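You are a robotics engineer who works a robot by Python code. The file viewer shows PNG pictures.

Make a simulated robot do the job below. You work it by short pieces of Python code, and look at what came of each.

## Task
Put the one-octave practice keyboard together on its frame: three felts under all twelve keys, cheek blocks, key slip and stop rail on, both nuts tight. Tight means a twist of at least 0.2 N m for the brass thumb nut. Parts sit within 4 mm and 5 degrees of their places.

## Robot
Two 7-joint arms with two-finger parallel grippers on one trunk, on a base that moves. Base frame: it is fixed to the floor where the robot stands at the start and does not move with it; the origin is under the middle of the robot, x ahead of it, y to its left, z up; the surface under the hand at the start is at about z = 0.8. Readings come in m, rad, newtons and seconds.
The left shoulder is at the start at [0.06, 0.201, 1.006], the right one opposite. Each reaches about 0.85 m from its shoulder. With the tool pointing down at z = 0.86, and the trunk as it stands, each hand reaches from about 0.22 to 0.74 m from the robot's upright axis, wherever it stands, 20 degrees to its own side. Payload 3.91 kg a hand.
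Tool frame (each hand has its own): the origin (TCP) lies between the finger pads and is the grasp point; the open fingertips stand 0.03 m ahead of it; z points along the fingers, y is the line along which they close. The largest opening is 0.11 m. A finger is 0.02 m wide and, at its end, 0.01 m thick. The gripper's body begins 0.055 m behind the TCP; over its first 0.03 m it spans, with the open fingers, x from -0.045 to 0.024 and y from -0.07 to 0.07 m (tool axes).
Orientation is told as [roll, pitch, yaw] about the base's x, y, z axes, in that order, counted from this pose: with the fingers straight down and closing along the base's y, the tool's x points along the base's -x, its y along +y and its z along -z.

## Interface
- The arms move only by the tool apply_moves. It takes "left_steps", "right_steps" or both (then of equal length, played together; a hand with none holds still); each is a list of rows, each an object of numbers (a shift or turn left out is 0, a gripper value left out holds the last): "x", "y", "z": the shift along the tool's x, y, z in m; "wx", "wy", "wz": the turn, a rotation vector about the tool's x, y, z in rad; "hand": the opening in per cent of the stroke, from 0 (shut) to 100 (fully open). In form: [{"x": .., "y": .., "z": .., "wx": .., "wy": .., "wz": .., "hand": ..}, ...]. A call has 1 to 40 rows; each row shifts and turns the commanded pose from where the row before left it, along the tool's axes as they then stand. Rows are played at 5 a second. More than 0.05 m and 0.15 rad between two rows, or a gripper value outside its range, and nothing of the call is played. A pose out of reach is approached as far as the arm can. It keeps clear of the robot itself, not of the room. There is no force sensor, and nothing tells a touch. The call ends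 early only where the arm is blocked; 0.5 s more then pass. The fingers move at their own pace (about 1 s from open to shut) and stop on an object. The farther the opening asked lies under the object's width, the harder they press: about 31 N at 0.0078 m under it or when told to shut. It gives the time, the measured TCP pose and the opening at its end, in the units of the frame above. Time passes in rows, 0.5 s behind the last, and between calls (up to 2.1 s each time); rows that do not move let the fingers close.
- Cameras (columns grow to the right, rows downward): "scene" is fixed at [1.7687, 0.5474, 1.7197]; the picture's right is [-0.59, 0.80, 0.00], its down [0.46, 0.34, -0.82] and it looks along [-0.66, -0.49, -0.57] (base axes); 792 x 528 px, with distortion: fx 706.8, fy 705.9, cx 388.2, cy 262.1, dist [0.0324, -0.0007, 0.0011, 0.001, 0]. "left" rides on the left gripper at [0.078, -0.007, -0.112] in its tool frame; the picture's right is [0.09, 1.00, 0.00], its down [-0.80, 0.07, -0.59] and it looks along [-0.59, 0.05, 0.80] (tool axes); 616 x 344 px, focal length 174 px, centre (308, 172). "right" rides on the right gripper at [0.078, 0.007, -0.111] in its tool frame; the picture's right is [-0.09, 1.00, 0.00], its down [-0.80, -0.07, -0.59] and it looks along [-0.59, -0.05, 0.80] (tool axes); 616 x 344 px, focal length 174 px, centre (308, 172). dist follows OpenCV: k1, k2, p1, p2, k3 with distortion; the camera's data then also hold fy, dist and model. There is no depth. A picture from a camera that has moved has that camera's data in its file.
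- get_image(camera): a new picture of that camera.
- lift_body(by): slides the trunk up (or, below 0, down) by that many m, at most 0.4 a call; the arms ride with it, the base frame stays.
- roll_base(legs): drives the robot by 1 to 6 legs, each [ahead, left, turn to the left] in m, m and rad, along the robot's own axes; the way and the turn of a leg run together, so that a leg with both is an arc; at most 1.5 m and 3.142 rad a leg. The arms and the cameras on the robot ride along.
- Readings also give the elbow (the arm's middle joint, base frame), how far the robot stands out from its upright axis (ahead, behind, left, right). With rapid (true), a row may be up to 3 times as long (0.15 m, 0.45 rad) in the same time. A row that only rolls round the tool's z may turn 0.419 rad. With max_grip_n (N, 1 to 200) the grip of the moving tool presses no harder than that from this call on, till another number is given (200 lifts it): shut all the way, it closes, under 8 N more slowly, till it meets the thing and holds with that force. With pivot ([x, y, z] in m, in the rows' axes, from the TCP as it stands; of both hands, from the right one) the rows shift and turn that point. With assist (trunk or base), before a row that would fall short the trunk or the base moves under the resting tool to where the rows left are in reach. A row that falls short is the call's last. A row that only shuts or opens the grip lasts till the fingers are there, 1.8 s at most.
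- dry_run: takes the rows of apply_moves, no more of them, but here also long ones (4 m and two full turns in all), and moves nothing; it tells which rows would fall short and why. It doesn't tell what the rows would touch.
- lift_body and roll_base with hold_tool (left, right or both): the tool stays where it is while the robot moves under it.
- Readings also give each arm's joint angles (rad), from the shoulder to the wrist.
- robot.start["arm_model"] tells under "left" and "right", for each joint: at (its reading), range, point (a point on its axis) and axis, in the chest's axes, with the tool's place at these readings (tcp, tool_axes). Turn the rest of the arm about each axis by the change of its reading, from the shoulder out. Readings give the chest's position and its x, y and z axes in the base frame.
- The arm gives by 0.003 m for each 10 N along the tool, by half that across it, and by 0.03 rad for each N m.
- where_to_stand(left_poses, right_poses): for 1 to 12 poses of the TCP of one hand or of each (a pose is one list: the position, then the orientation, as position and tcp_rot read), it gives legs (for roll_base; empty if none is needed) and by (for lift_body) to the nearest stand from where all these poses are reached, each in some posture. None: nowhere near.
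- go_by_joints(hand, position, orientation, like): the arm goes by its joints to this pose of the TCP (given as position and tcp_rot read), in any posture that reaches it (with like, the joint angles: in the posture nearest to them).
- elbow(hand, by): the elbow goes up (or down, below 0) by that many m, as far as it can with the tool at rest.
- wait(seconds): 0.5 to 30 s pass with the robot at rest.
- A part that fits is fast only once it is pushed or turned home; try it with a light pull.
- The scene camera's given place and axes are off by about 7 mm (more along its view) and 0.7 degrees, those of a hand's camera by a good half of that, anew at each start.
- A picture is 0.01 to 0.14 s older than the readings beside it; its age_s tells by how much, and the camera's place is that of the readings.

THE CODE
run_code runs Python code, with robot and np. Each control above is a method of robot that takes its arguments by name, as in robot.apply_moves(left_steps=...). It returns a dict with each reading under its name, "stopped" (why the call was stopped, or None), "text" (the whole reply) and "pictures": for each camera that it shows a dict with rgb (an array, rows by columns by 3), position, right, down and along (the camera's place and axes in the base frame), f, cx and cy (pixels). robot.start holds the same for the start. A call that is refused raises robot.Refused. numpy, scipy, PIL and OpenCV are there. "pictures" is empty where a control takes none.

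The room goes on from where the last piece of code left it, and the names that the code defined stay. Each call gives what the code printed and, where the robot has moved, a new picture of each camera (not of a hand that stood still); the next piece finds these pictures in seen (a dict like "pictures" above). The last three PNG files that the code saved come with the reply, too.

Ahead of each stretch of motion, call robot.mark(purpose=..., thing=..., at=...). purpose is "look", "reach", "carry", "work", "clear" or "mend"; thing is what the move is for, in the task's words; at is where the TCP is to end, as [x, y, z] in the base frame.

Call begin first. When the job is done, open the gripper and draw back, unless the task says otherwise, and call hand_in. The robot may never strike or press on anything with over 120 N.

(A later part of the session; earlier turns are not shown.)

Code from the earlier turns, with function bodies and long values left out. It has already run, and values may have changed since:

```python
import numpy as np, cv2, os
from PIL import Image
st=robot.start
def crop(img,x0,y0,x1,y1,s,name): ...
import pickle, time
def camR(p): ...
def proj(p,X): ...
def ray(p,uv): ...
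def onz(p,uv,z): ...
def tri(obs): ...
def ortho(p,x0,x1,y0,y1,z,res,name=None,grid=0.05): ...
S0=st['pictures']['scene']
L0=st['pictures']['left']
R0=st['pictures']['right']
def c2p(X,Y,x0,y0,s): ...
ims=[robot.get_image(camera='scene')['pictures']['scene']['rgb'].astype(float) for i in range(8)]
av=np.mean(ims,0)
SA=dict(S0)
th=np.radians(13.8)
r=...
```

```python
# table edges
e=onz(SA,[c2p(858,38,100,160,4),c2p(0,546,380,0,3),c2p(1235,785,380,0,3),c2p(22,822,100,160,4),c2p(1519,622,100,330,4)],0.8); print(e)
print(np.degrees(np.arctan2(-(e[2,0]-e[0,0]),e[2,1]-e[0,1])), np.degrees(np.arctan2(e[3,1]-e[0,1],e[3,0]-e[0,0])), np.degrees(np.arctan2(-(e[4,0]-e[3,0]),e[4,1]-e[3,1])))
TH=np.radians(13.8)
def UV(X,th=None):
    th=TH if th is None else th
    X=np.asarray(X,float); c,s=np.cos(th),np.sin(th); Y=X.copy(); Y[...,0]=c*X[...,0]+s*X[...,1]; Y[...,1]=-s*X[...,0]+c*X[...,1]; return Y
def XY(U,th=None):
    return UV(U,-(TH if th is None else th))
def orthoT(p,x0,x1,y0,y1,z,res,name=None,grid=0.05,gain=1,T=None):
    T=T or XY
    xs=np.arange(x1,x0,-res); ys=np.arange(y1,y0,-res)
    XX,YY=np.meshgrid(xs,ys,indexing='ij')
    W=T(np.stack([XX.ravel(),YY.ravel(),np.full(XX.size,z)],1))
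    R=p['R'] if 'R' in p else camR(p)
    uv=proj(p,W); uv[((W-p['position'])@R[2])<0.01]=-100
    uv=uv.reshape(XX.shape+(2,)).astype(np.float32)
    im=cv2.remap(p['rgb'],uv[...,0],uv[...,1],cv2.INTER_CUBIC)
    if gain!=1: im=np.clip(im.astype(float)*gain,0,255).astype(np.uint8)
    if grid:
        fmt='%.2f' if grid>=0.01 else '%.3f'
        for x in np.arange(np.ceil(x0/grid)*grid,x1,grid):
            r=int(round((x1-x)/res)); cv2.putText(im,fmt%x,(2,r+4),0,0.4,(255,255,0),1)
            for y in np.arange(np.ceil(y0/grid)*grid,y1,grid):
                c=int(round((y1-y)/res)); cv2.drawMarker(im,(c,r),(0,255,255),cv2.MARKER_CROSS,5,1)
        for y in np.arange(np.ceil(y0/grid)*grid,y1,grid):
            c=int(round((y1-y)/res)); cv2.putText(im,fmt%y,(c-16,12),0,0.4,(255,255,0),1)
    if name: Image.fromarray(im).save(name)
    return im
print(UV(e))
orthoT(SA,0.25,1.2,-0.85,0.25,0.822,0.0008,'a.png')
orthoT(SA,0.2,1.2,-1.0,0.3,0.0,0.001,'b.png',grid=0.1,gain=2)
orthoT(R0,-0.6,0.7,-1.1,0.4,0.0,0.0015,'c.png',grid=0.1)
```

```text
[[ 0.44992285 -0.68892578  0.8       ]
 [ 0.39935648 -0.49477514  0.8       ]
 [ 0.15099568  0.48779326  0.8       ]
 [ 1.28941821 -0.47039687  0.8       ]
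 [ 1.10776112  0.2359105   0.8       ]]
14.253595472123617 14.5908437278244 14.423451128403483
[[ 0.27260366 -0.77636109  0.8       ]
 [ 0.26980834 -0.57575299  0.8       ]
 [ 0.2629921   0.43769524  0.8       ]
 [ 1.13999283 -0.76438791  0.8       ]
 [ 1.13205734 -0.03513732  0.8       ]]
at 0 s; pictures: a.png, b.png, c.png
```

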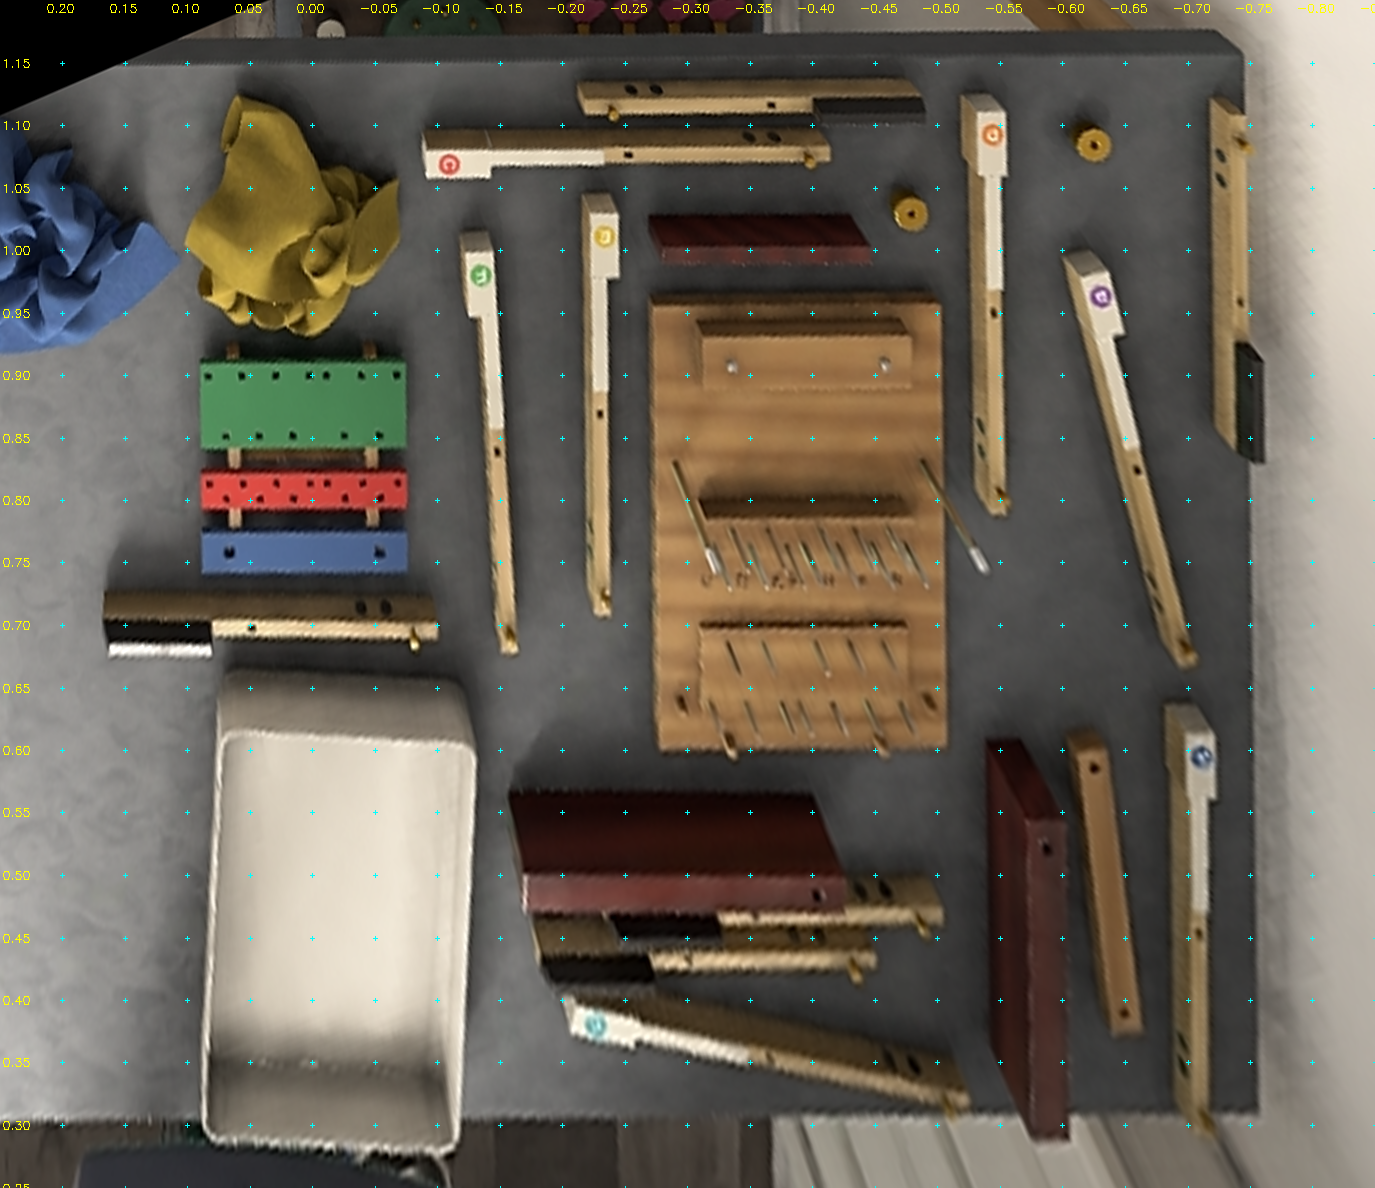

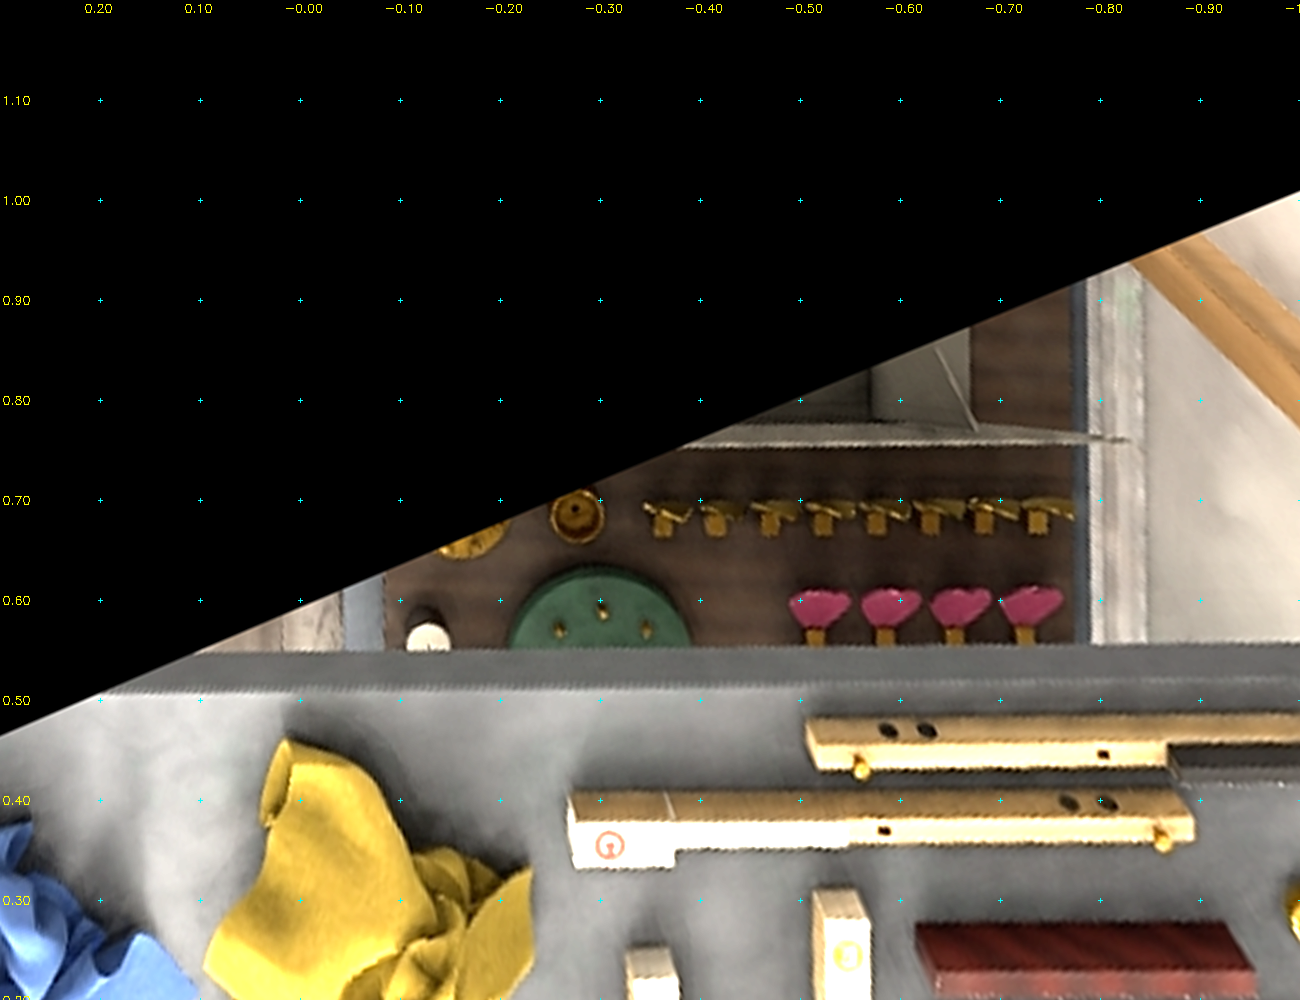

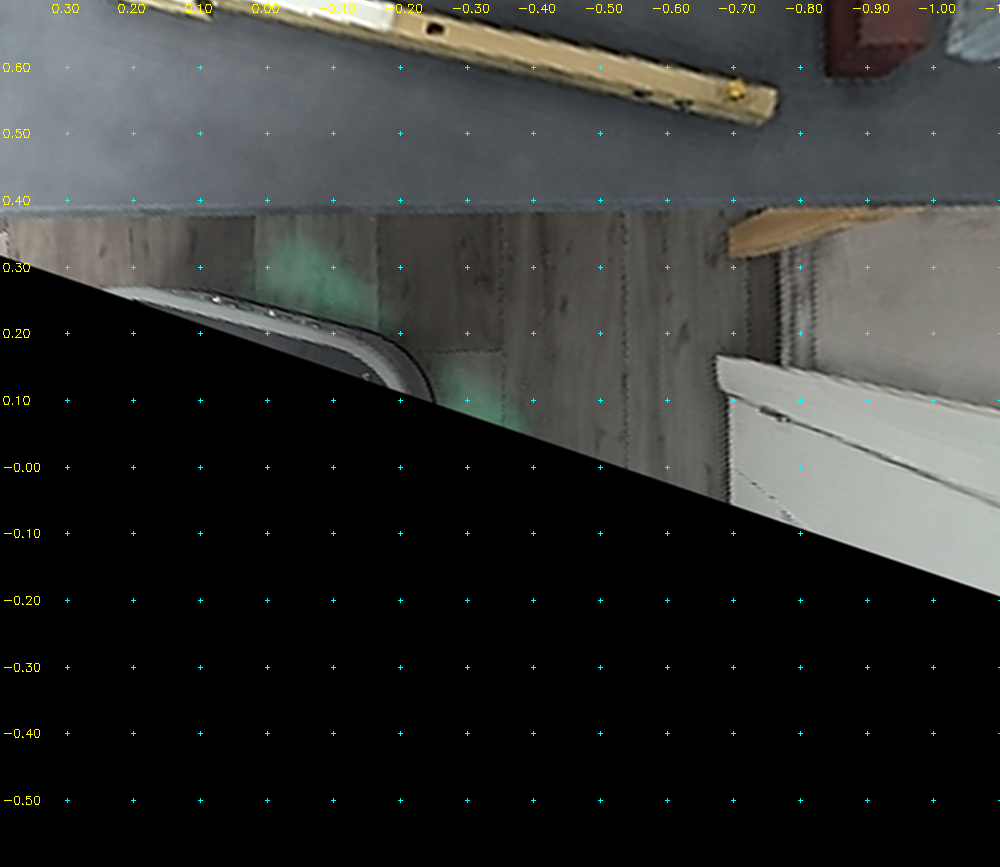

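```python
TH=np.radians(14.3)
def legs2pose(legs,x=0,y=0,h=0):
    for a,l,t in legs:
        if abs(t)<1e-6: dx,dy=a,l
        else:
            dx=(a*np.sin(t)-l*(1-np.cos(t)))/t; dy=(a*(1-np.cos(t))+l*np.sin(t))/t
        x+=dx*np.cos(h)-dy*np.sin(h); y+=dx*np.sin(h)+dy*np.cos(h); h+=t
    return x,y,h
t0=time.time()
for v in [-0.6,-0.35,0.3]:
  for u in [0.85,0.92,0.98,1.03,1.08]:
    for side in ['left','right']:
        P=list(XY([u,v,0.82]))
        r=robot.where_to_stand(**{side+'_poses':[P+[0,0,TH]]})
        if r['legs'] is None: print(v,u,side,None)
        else:
            x,y,h=legs2pose(r['legs']); print(v,u,side,np.round(UV([x,y,0])[:2],3),round(np.degrees(h-TH)),r['by'])
print(time.time()-t0)
crop(R0['rgb'],400,150,616,344,5,'a.png')
crop(L0['rgb'],400,120,616,344,5,'b.png')
```

```text
-0.6 0.85 left [ 0.144 -0.346] -74 0.1
-0.6 0.85 right [ 0.235 -0.292] 16 0.1
-0.6 0.92 left None
-0.6 0.92 right [ 0.254 -0.219] 16 0.1
-0.6 0.98 left None
-0.6 0.98 right None
-0.6 1.03 left None
-0.6 1.03 right None
-0.6 1.08 left None
-0.6 1.08 right None
-0.35 0.85 left [ 0.217 -0.365] -29 0.1
-0.35 0.85 right [ 0.272 -0.147] 1 0.1
-0.35 0.92 left [ 0.181 -0.201] -74 0.1
-0.35 0.92 right [ 0.254 -0.219] 16 0.1
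-0.35 0.98 left [ 0.181 -0.201] -74 0.1
-0.35 0.98 right [ 0.2   -0.128] 46 0.1
-0.35 1.03 left None
-0.35 1.03 right [1.311 0.285] -74 0.1
-0.35 1.08 left None
-0.35 1.08 right [1.311 0.285] -74 0.1
0.3 0.85 left [0.237 0.017] -14 0.1
0.3 0.85 right [0.311 0.308] 1 0.1
0.3 0.92 left [0.255 0.09 ] -29 0.1
0.3 0.92 right [0.348 0.453] 1 0.1
0.3 0.98 left [0.274 0.162] -44 0.1
0.3 0.98 right [0.329 0.38 ] 16 0.1
0.3 1.03 left [0.274 0.162] -44 0.1
0.3 1.03 right [1.385 0.576] -14 0.0
0.3 1.08 left [1.311 0.285] -74 -0.2
0.3 1.08 right [1.385 0.576] -14 0.0
21.276996850967407
at 0 s; pictures: scene, a.png, b.png
```

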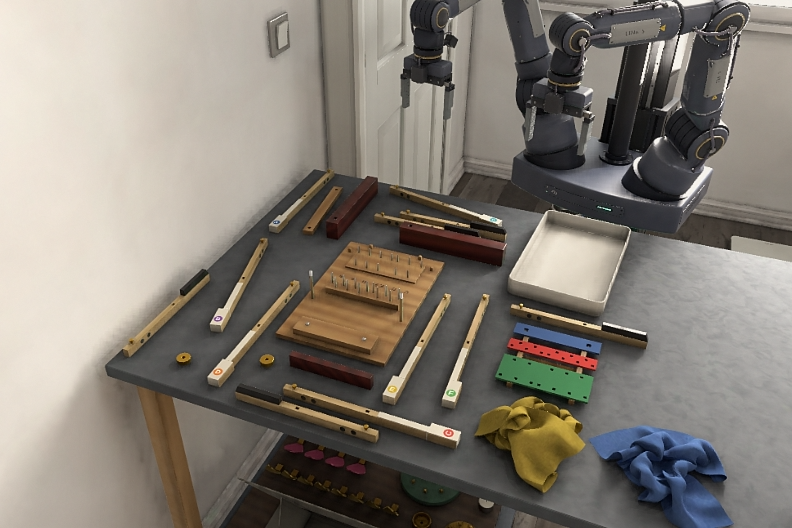

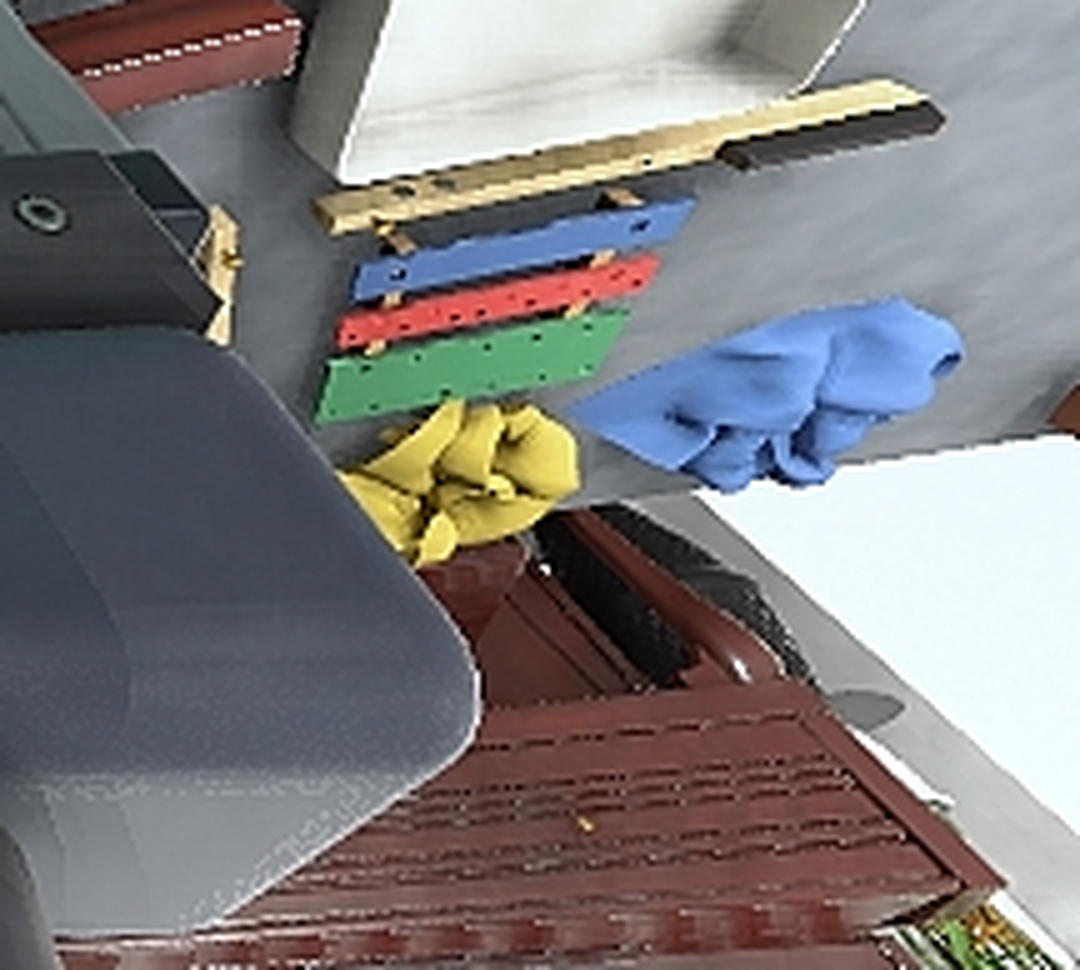

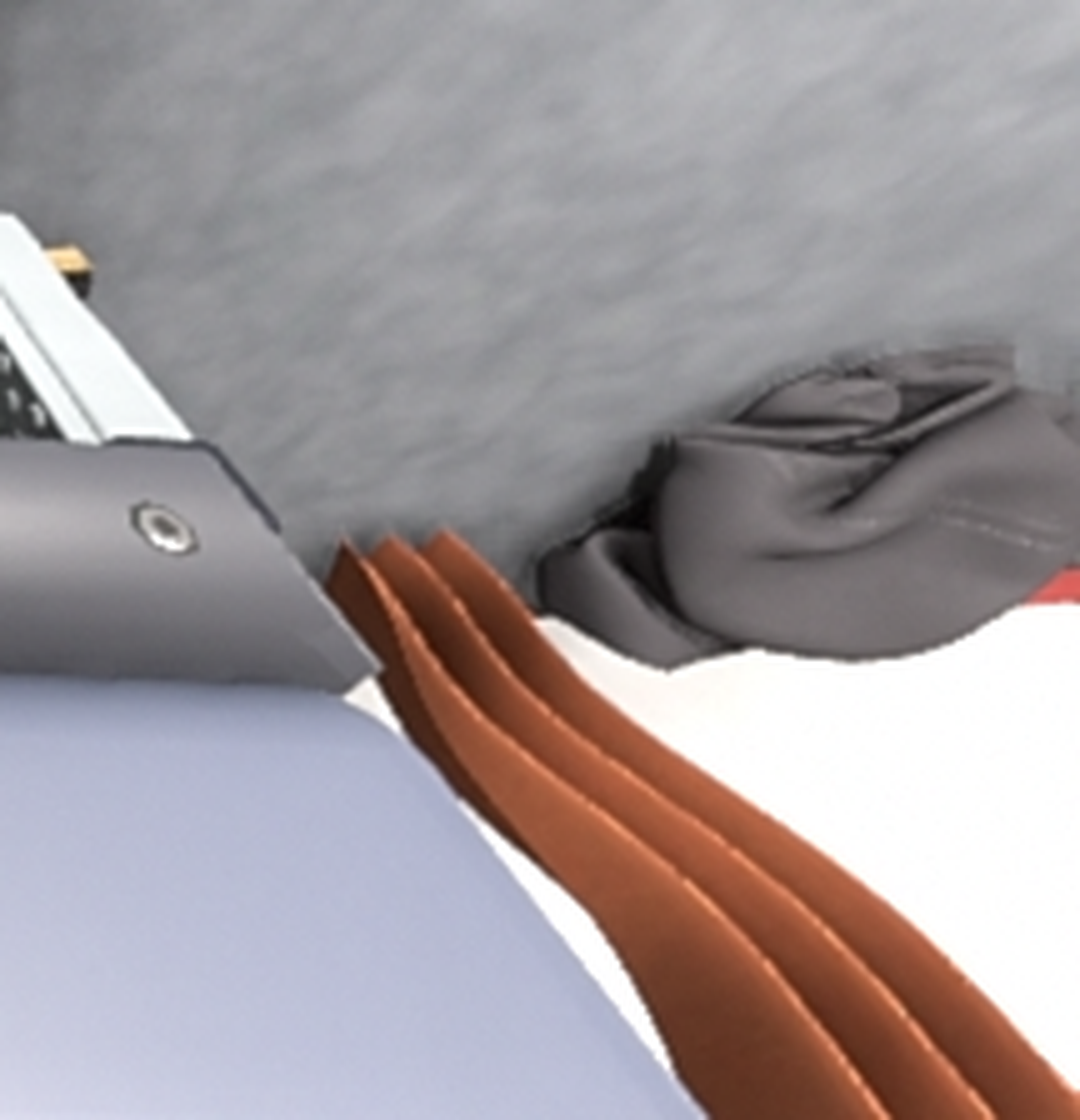

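```python
def wts(lp=None,rp=None):
    kw={}
    if lp: kw['left_poses']=lp
    if rp: kw['right_poses']=rp
    r=robot.where_to_stand(**kw)
    if r['legs'] is None: return None
    x,y,h=legs2pose(r['legs']); return (np.round(UV([x,y,0])[:2],3),round(np.degrees(h-TH)),r['by'])
for v in [-0.42,-0.35,-0.28,-0.2,0.0,0.4]:
  for u in [0.92,0.95,0.98,1.0,1.02]:
    print(v,u,wts([list(XY([u,v+0.2,0.86]))+[0,0,TH]],[list(XY([u,v-0.2,0.86]))+[0,0,TH]]))
```

```text
-0.42 0.92 None
-0.42 0.95 None
-0.42 0.98 None
-0.42 1.0 None
-0.42 1.02 None
-0.35 0.92 None
-0.35 0.95 None
-0.35 0.98 None
-0.35 1.0 None
-0.35 1.02 None
-0.28 0.92 (array([ 0.272, -0.147]), 1, 0.1)
-0.28 0.95 None
-0.28 0.98 None
-0.28 1.0 None
-0.28 1.02 None
-0.2 0.92 (array([ 0.272, -0.147]), 1, 0.1)
-0.2 0.95 None
-0.2 0.98 (array([1.311, 0.285]), -74, 0.1)
-0.2 1.0 (array([1.311, 0.285]), -74, 0.1)
-0.2 1.02 (array([1.311, 0.285]), -74, 0.1)
0.0 0.92 (array([1.238, 0.304]), -104, 0.1)
0.0 0.95 (array([1.311, 0.285]), -104, 0.1)
0.0 0.98 (array([1.311, 0.285]), -104, 0.1)
0.0 1.0 (array([1.33 , 0.358]), -104, 0.1)
0.0 1.02 (array([1.33 , 0.358]), -104, 0.1)
0.4 0.92 (array([0.348, 0.453]), 1, 0.1)
0.4 0.95 (array([0.348, 0.453]), 1, 0.1)
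0.4 0.98 (array([1.385, 0.576]), 1, 0.0)
0.4 1.0 (array([1.385, 0.576]), -14, 0.1)
0.4 1.02 (array([1.385, 0.576]), -14, 0.1)
at 0 s; pictures: scene
```

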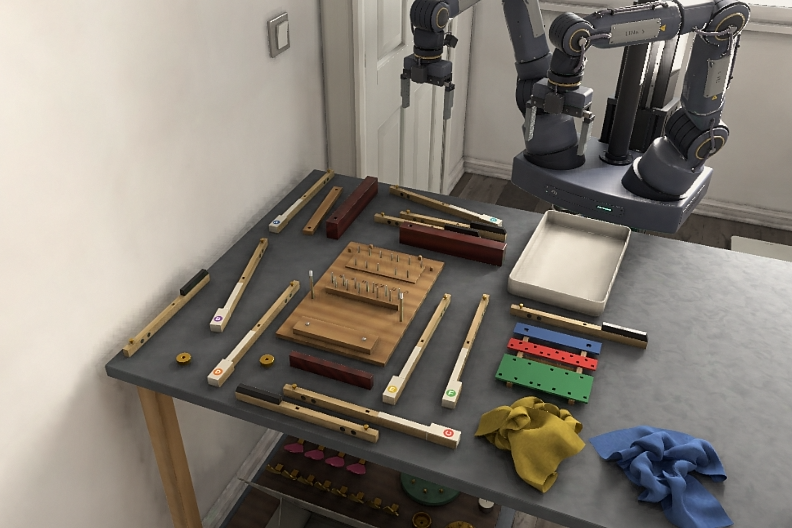

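```python
src=r'''
from scipy.spatial.transform import Rotation as Rot, Slerp
R00=np.diag([-1.,1,-1])
def Rrpy(rpy): return Rot.from_euler('xyz',rpy).as_matrix()@R00
def rpyR(R): return Rot.from_matrix(R@R00).as_euler('xyz')
def Rz(a): return Rot.from_rotvec([0,0,a]).as_matrix()
def Rv(v): return Rot.from_rotvec(v).as_matrix()
def lg(R): return Rot.from_matrix(R).as_rotvec()
def upd(r):
    global ST
    ST={**ST,**{k:v for k,v in r.items() if k!='pictures'}}
    LOG.append({k:v for k,v in r.items() if k!='pictures'})
    return r
def pose(h): return np.array(ST[h+'_position'],float),Rrpy(ST[h+'_tcp_rot'])
def jq(h): return np.array(ST[h+'_joint angles'])
def rows_from(P,Rs,G=None):
    rows=[]
    for i in range(1,len(P)):
        d=Rs[i-1].T@(P[i]-P[i-1]); w=lg(Rs[i-1].T@Rs[i])
        row=dict(x=float(d[0]),y=float(d[1]),z=float(d[2]),wx=float(w[0]),wy=float(w[1]),wz=float(w[2]))
        if G is not None and G[i] is not None: row['hand']=float(np.clip(G[i],0,100))
        rows.append(row)
    return rows
AM=robot.start['arm_model']
def fk(h,q,full=False):
    m=AM[h]; R=np.eye(3); t=np.zeros(3); pts=[]; axs=[]
    for i in range(7):
        a=np.array(m['axis'][i]); a=a/np.linalg.norm(a); p=np.array(m['point'][i])
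        pts.append(R@p+t); axs.append(R@a)
        Ri=Rv(a*(q[i]-m['at'][i])); t=R@(p-Ri@p)+t; R=R@Ri
    P=R@np.array(m['tcp'])+t; Rt=R@np.array(m['tool_axes']).T
    return (P,Rt,np.array(pts),np.array(axs)) if full else (P,Rt)
def chest(): return np.array(ST['chest position']),np.array(ST['chest axes']).T
'''
exec(src)
ST={k:v for k,v in st.items() if k!='pictures'}; LOG=[]
p,R=pose('right'); c,Rc=chest(); P,Rt=fk('right',jq('right')); print(p,c+Rc@P)
tgt=np.array([0.26,-0.40,0.93]); d=R.T@(tgt-p)
r=robot.dry_run(right_steps=[dict(x=d[0],y=d[1],z=d[2])]); print(r)
```

```text
[ 0.3927 -0.3507  1.0566] [ 0.39257395 -0.3496057   1.05671325]
{'stopped': None, 'text': 'every row is in reach', 'every row is in reach': '', 'pictures': {}}
at 0 s; pictures: scene
```

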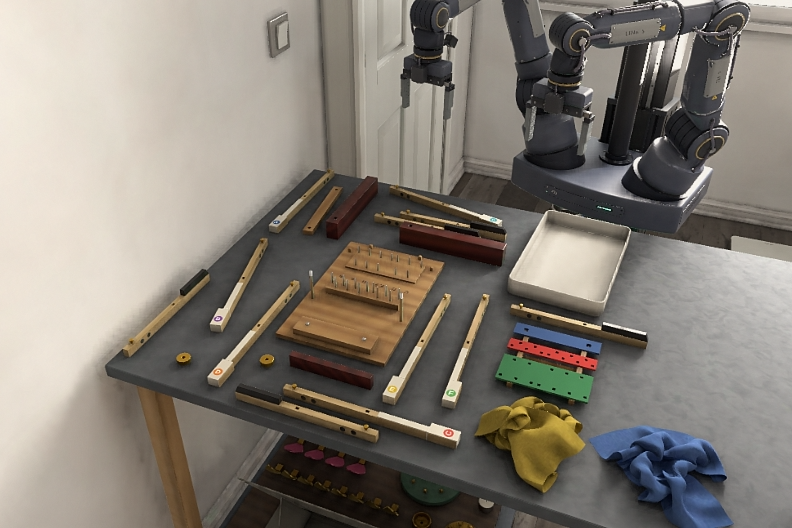

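```python
src2=r'''
def W(u,v,z,yaw=0,pitch=0,roll=0):
    return np.r_[XY([u,v,z]),np.radians(roll),np.radians(pitch),np.radians(yaw)+TH]
YAW={'left':0.0,'right':0.0}
def cur6(h):
    r=np.array(ST[h+'_tcp_rot'],float); r[2]+=2*np.pi*np.round((YAW[h]-r[2])/(2*np.pi))
    return np.r_[ST[h+'_position'],r]
def mkpath(wps,vmax=0.045,wmax=0.135,blend=0.4,ramp=2.0,vend=None,n=None,bmax=0.06):
    wps=[np.array(w,float) for w in wps]
    def L(a,b): return max(np.linalg.norm(b[:3]-a[:3])/vmax,np.linalg.norm(b[3:]-a[3:])/wmax,1e-6)
    pts=[wps[0]]; par=[0.0]
    for i in range(1,len(wps)-1):
        a,b,c=wps[i-1:i+2]
        fa=min(blend,bmax/vmax/L(a,b)); fc=min(blend,bmax/vmax/L(b,c))
        p0=b+(a-b)*fa; p2=b+(c-b)*fc
        for t in np.linspace(0,1,13):
            pts.append((1-t)**2*p0+2*t*(1-t)*b+t*t*p2); par.append(i-fa+t*(fa+fc))
    pts.append(wps[-1]); par.append(len(wps)-1.0)
    pts=np.array(pts); s=np.r_[0,np.cumsum([L(pts[i],pts[i+1]) for i in range(len(pts)-1)])]
    S=s[-1]
    T=S+ramp if S>ramp else 2*np.sqrt(S*ramp)
    N=max(1,int(np.ceil(T-1e-6))); N=max(N,n or 0)
    tt=np.linspace(0,T,N+1); ta=min(ramp,T/2); vp=S/(T-ta)
    ss=np.where(tt<ta,0.5*vp/ta*tt**2,np.where(tt>T-ta,S-0.5*vp/ta*(T-tt)**2,0.5*vp*ta+vp*(tt-ta)))
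    Q=np.stack([np.interp(ss,s,pts[:,k]) for k in range(6)],1)
    return Q,np.interp(ss,s,par)
def mkrows(h,wps,grip=None,gat=0.0,pre=0,post=0,start=None,**kw):
    Q,par=mkpath([cur6(h) if start is None else start]+list(wps),**kw)
    rows=rows_from(Q[:,:3],[Rrpy(q[3:]) for q in Q])
    if grip is not None:
        k=int(np.argmax(par[1:]>=gat)); rows[k]['hand']=float(np.clip(grip/0.11*100,0,100))
    return [dict(x=0.0) for _ in range(pre)]+rows+[dict(x=0.0) for _ in range(post)],Q
def show(h):
    c=cur6(h); u=UV(c[:3]); e=UV(np.array(ST[h+'_elbow']))
    print('%s t=%.1f uvz=(%.4f %.4f %.4f) roll %.2f pitch %.2f yaw %.2f grip %.4f elbow'%(h,ST['t'],*u,*np.degrees([c[3],c[4],c[5]-TH]),ST[h+'_grip_width']),np.round(e,3),'q',np.round(jq(h),2))
def go(h,wps,grip=None,gat=0.0,dry=False,opts={},check=True,**kw):
    rows,Q=mkrows(h,wps,grip,gat,**kw)
    if dry or check:
        assert len(rows)<=40,len(rows)
        r=robot.dry_run(**{h+'_steps':rows})
        if dry or 'every row is in reach' not in r['text']:
            print('DRY',len(rows),r['text']); 
            if dry: return r
            raise RuntimeError('not in reach')
    r=upd(robot.apply_moves(**{h+'_steps':rows},**opts)); YAW[h]=Q[-1,5]
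    if r['stopped']: print('STOPPED',r['stopped'])
    show(h); return r
PICS={}
def snap(cam,name,n=1):
    ps=[robot.get_image(camera=cam)['pictures'][cam] for _ in range(n)]
    p=dict(ps[0]); 
    if n>1: p['rgb']=np.mean([q['rgb'] for q in ps],0).round().astype(np.uint8)
    p['cam']=cam; p['st']=dict(ST); PICS[name]=p; return p
def big(p,name,x0=0,y0=0,x1=None,y1=None,s=2,gain=1):
    im=p['rgb']; x1=x1 or im.shape[1]; y1=y1 or im.shape[0]
    if gain!=1: im=np.clip(im*float(gain),0,255).astype(np.uint8)
    crop(im,x0,y0,x1,y1,s,name)
'''
exec(src2)
for k,p in (('L0',L0),('R0',R0),('S0',SA)): p['cam']={'L':'left','R':'right','S':'scene'}[k[0]]; p['st']=dict(ST); PICS[k]=p
tg=W(0.15,-0.42,0.96,-5)
robot.mark(purpose='look',thing='floor under the table',at=[float(x) for x in tg[:3]])
r=go('right',[tg])
print(r['text'])
p=snap('right','R1',3); big(p,'a.png',100,0,560,240,3,1.3)
orthoT(p,-0.2,1.1,-1.0,0.4,0.0,0.0012,'b.png',grid=0.1,gain=1.3)
```

```text
right t=2.2 uvz=(0.1515 -0.4193 0.9611) roll -0.06 pitch -0.23 yaw -4.96 grip 0.1100 elbow [-0.089 -0.29   1.32 ] q [ 0.17 -0.23 -0.27  2.19 -0.44  1.05 -0.41]
t: 2.2
left_position: [0.4461, 0.0107, 1.0911]
left_tcp_rot: [0.002, 0.002, 0.0]
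left_grip_width: 0.1097
left_joint angles: [-0.599, 0.541, 0.042, 1.297, -0.302, 1.522, 0.684]
left_elbow: [0.2026, 0.207, 1.3111]
right_position: [0.2504, -0.3689, 0.9611]
right_tcp_rot: [-0.001, -0.004, 0.163]
right_grip_width: 0.11
right_joint angles: [0.173, -0.227, -0.271, 2.19, -0.435, 1.052, -0.412]
right_elbow: [-0.0145, -0.3032, 1.3199]
right joints allow a turn about the tool's z of: [3.491, -3.491]
trunk travel left (down, up): [-0.45, 0.14]
robot x, y, heading: [0.0003, 0.0022, -0.003]
stands out: [0.499, 0.287, 0.297, 0.44]
chest position: [0.0017, -0.0005, 1.0046]
chest axes: [[1.0, 0.0, -0.0011], [0.0, 1.0, 0.0007], [0.0011, -0.0007, 1.0]]
at 2 s; pictures: scene, right, a.png, b.png
```

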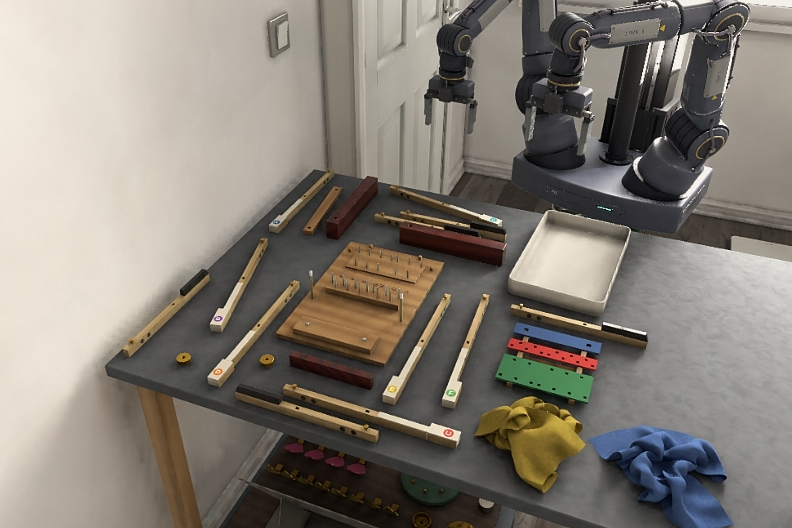

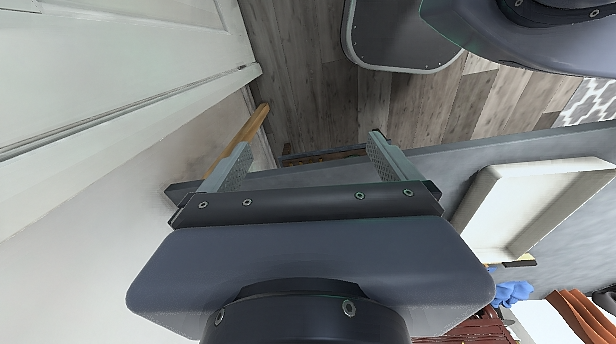

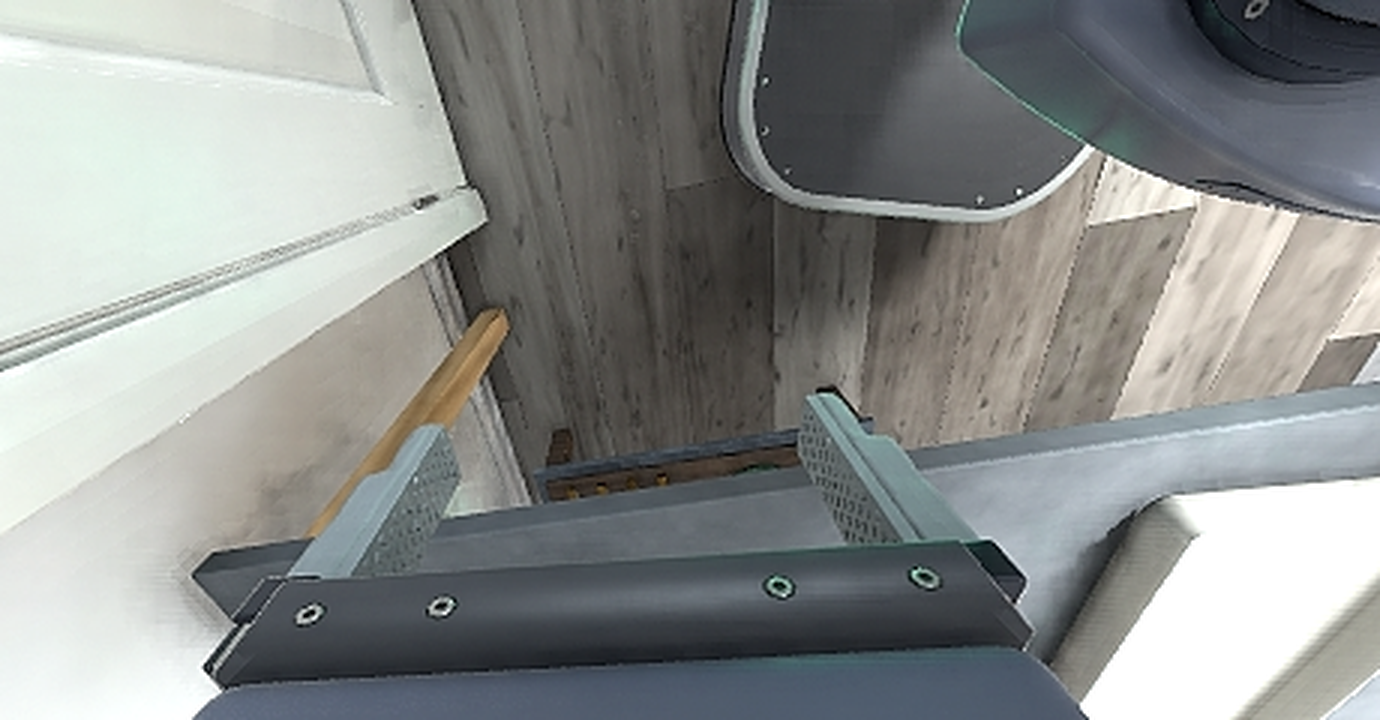

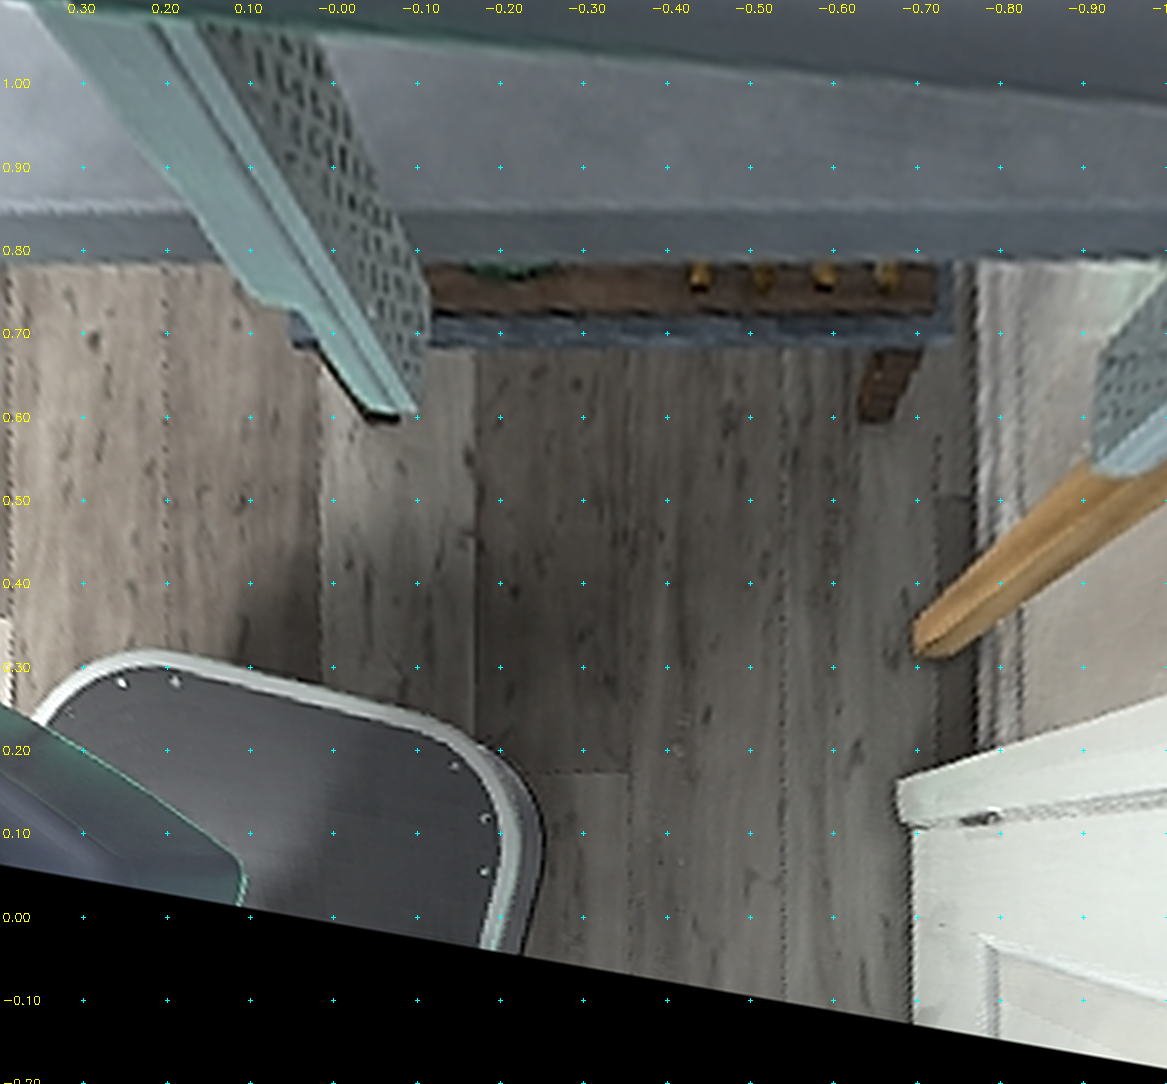

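```python
p=PICS['R1']
# screws on the base top: symmetric about y=0 gives the height
for z in [0.1,0.15,0.2,0.25]:
    print(z,np.round(onz(p,[c2p(787,171,100,0,3),c2p(979,200,100,0,3),c2p(1019,191,100,0,3),c2p(765,131,100,0,3),c2p(766,80,100,0,3)],z)[:,:2],3).tolist())
ortho(p,-0.2,0.4,-0.4,0.4,0.17,0.001,'a.png')
orthoT(p,-0.1,0.6,-1.0,-0.3,0.0,0.0008,'b.png',grid=0.05,gain=1.3)
# wall: light switch on it, seen in scene only; skirting
print(UV(onz(R0,[c2p(42,405,160,0,3)],0.8)),UV(onz(p,[c2p(190,577,100,0,3)],0.8)))
print(tri([(R0,c2p(42,405,160,0,3)),(p,c2p(190,577,100,0,3))]))
big(p,'c.png',150,40,330,220,6,1.2)
```

```text
0.1 [[0.208, -0.122], [0.223, 0.195], [0.206, 0.252], [0.162, -0.168], [0.104, -0.181]]
0.15 [[0.206, -0.135], [0.22, 0.165], [0.205, 0.22], [0.162, -0.179], [0.107, -0.191]]
0.2 [[0.205, -0.148], [0.218, 0.136], [0.203, 0.187], [0.163, -0.19], [0.111, -0.201]]
0.25 [[0.203, -0.161], [0.215, 0.107], [0.201, 0.155], [0.163, -0.2], [0.114, -0.211]]
[[ 0.27626866 -0.75678087  0.8       ]] [[ 0.27498925 -0.75953046  0.8       ]]
(array([ 0.45517423, -0.66796523,  0.79849892]), [array([-0.66,  0.05]), array([ 0.73, -0.11])])
at 2 s; pictures: a.png, b.png, c.png
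```

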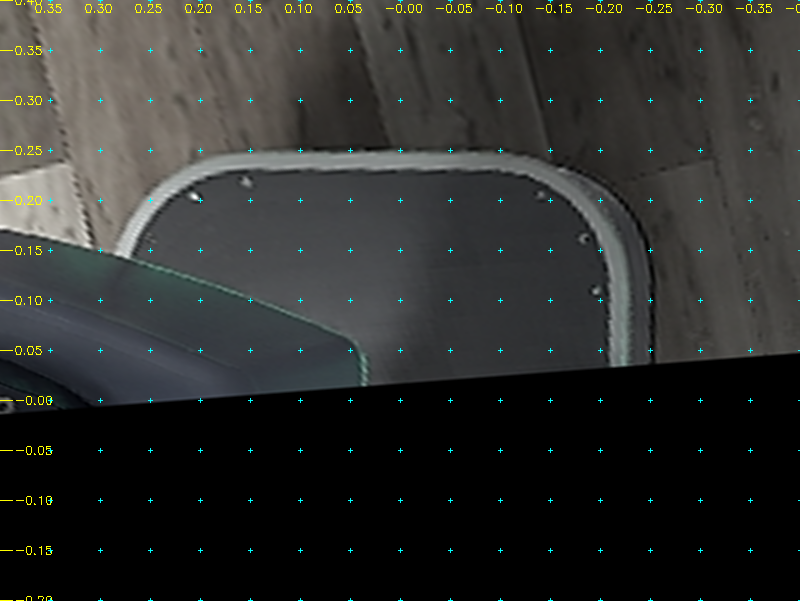

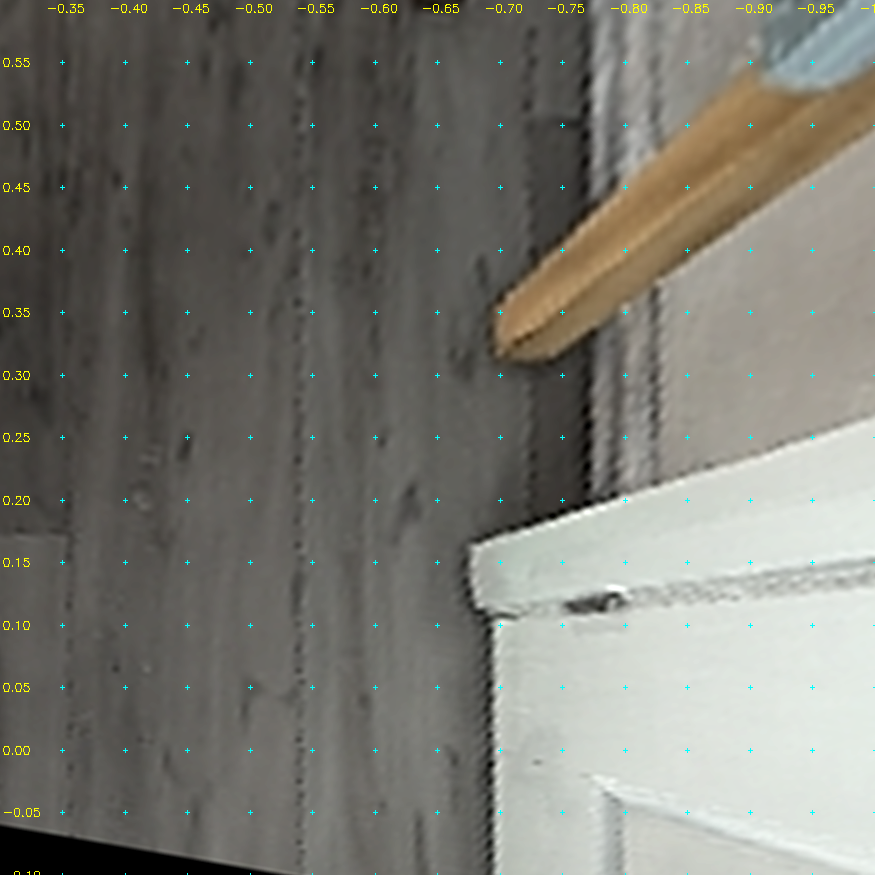

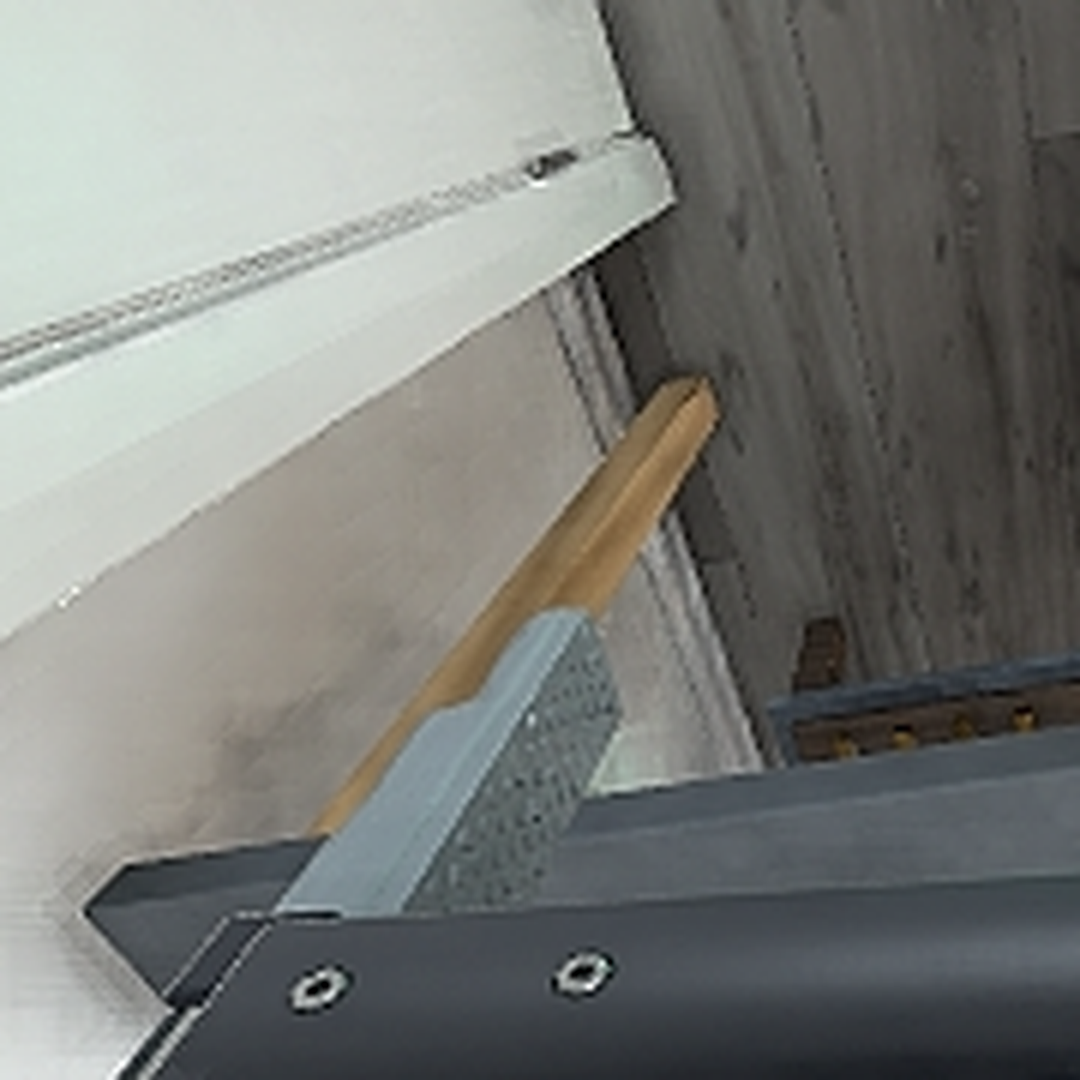

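```python
def leg_to(x0,y0,h0,x1,y1,h1):
    t=h1-h0; d=Rz(-h0)[:2,:2]@np.array([x1-x0,y1-y0])
    if abs(t)<1e-6: return [float(d[0]),float(d[1]),0.0]
    M=np.array([[np.sin(t),-(1-np.cos(t))],[1-np.cos(t),np.sin(t)]])/t
    a=np.linalg.solve(M,d); return [float(a[0]),float(a[1]),float(t)]
ang=np.linspace(0,2*np.pi,73)
base_o=np.array([[(0.14 if np.cos(a)>0 else -0.177)+0.11*np.cos(a),0.15*np.sign(np.sin(a)+1e-9)+0.11*np.sin(a),0] for a in ang])
col_o=np.array([[-0.10,0.09,0],[-0.10,-0.09,0],[-0.287,0.09,0],[-0.287,-0.09,0]])
def sweep(leg,x0=0,y0=0,h0=0):
    for f in np.linspace(0,1,9):
        x,y,h=legs2pose([[leg[0]*f,leg[1]*f,leg[2]*f]],x0,y0,h0)
        T=lambda P:UV(np.asarray(P,float)@Rz(h).T+[x,y,0])
        b=T(base_o); c=T(col_o); hd=T([[0.25,-0.44,0],[0.446,0.01,0]])
        print('%.2f'%f,np.round(UV([x,y,0])[:2],3),round(np.degrees(h-TH)),'base umax %.3f vmin %.3f col umax %.3f'%(b[:,0].max(),b[:,1].min(),c[:,0].max()),np.round(hd[:,:2],2).tolist())
tx,ty,_=XY([0.225,-0.29,0]); leg=leg_to(0,0,0,tx,ty,TH+np.radians(55)); print(leg); sweep(leg)
# heights of tray and cheek blocks
print('tray',tri([(SA,c2p(752,165,360,170,4)),(L0,c2p(880,30,0,0,3)),(R0,c2p(1070,112,160,0,3))]))
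print('cheek hole',tri([(SA,c2p(200,222,360,170,4)),(L0,c2p(576,466,0,0,3))]),tri([(SA,c2p(941,232,100,160,4)),(L0,c2p(408,532,0,0,3))]))
```

```text
[0.11711765664357686, -0.3724347884322887, 1.2095131716320704]
0.00 [0. 0.] -14 base umax 0.283 vmin -0.290 col umax -0.075 [[0.13, -0.49], [0.43, -0.1]]
0.12 [ 0.006 -0.048] -6 base umax 0.270 vmin -0.321 col umax -0.084 [[0.21, -0.51], [0.45, -0.08]]
0.25 [ 0.02  -0.095] 3 base umax 0.278 vmin -0.364 col umax -0.075 [[0.29, -0.52], [0.46, -0.06]]
0.38 [ 0.04  -0.139] 12 base umax 0.318 vmin -0.432 col umax -0.039 [[0.37, -0.52], [0.48, -0.04]]
0.50 [ 0.067 -0.18 ] 20 base umax 0.361 vmin -0.492 col umax 0.005 [[0.45, -0.51], [0.48, -0.02]]
0.62 [ 0.1   -0.216] 29 base umax 0.405 vmin -0.543 col umax 0.056 [[0.53, -0.48], [0.49, 0.01]]
0.75 [ 0.138 -0.247] 38 base umax 0.450 vmin -0.584 col umax 0.114 [[0.6, -0.44], [0.48, 0.03]]
0.88 [ 0.18  -0.272] 46 base umax 0.495 vmin -0.613 col umax 0.176 [[0.67, -0.39], [0.48, 0.06]]
1.00 [ 0.225 -0.29 ] 55 base umax 0.538 vmin -0.631 col umax 0.241 [[0.73, -0.34], [0.47, 0.08]]
tray (array([ 0.33089183, -0.02722181,  0.83636829]), [array([1.19, 0.66]), array([-3.02,  3.49]), array([ 3.45, -3.37])])
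cheek hole (array([ 0.60185268, -0.25253327,  0.84822235]), [array([0.26, 0.29]), array([-0.43,  0.13])]) (array([ 0.68112931, -0.41519575,  0.84949055]), [array([0.05, 0.08]), array([-0.11,  0.03])])
at 2 s; pictures: none, as the robot has not moved
```

```python
h1=TH+np.radians(55)
pe=Rz(h1)@np.array(ST['right_position'])+[tx,ty,0.12]
robot.mark(purpose='reach',thing='felts',at=[float(x) for x in pe])
r=upd(robot.lift_body(by=0.12)); print(r['stopped'])
p=snap('right','R2',2)
r=upd(robot.roll_base(legs=[leg])); print(r['text'])
YAW['right']+=h1; YAW['left']+=h1
show('right'); show('left'); print(UV([*ST['robot x, y, heading'][:2],0]),np.degrees(ST['robot x, y, heading'][2]-TH))
p=snap('right','R3',3); big(p,'a.png',0,0,616,230,2); p=snap('left','L3',3); snap('scene','S3',3)
```

```text
None
t: 8.0
left_position: [0.4332, 0.2009, 1.2092]
left_tcp_rot: [0.002, 0.002, 1.225]
left_grip_width: 0.1097
left_joint angles: [-0.599, 0.541, 0.044, 1.292, -0.302, 1.527, 0.686]
left_elbow: [0.165, 0.0399, 1.4292]
right_position: [0.7245, -0.1106, 1.0808]
right_tcp_rot: [-0.001, -0.003, 1.389]
right_grip_width: 0.11
right_joint angles: [0.162, -0.23, -0.274, 2.185, -0.435, 1.065, -0.408]
right_elbow: [0.5713, -0.3368, 1.4407]
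trunk travel left (down, up): [-0.567, 0.023]
robot x, y, heading: [0.2917, -0.2209, 1.226]
stands out: [0.499, 0.287, 0.297, 0.44]
chest position: [0.2923, -0.2211, 1.1231]
chest axes: [[0.3383, 0.941, -0.0012], [-0.941, 0.3383, 0.0009], [0.0012, 0.0008, 1.0]]
cut short: leg 1
right t=8.0 uvz=(0.6747 -0.2861 1.0808) roll -0.06 pitch -0.17 yaw 65.28 grip 0.1100 elbow [ 0.47  -0.467  1.441] q [ 0.16 -0.23 -0.27  2.18 -0.44  1.06 -0.41]
left t=8.0 uvz=(0.4694 0.0877 1.2092) roll 0.11 pitch 0.11 yaw 55.89 grip 0.1097 elbow [ 0.17  -0.002  1.429] q [-0.6   0.54  0.04  1.29 -0.3   1.53  0.69]
[ 0.22809981 -0.28610519  0.        ] 55.94462568303893
at 8 s; pictures: scene, right, left, a.png
```

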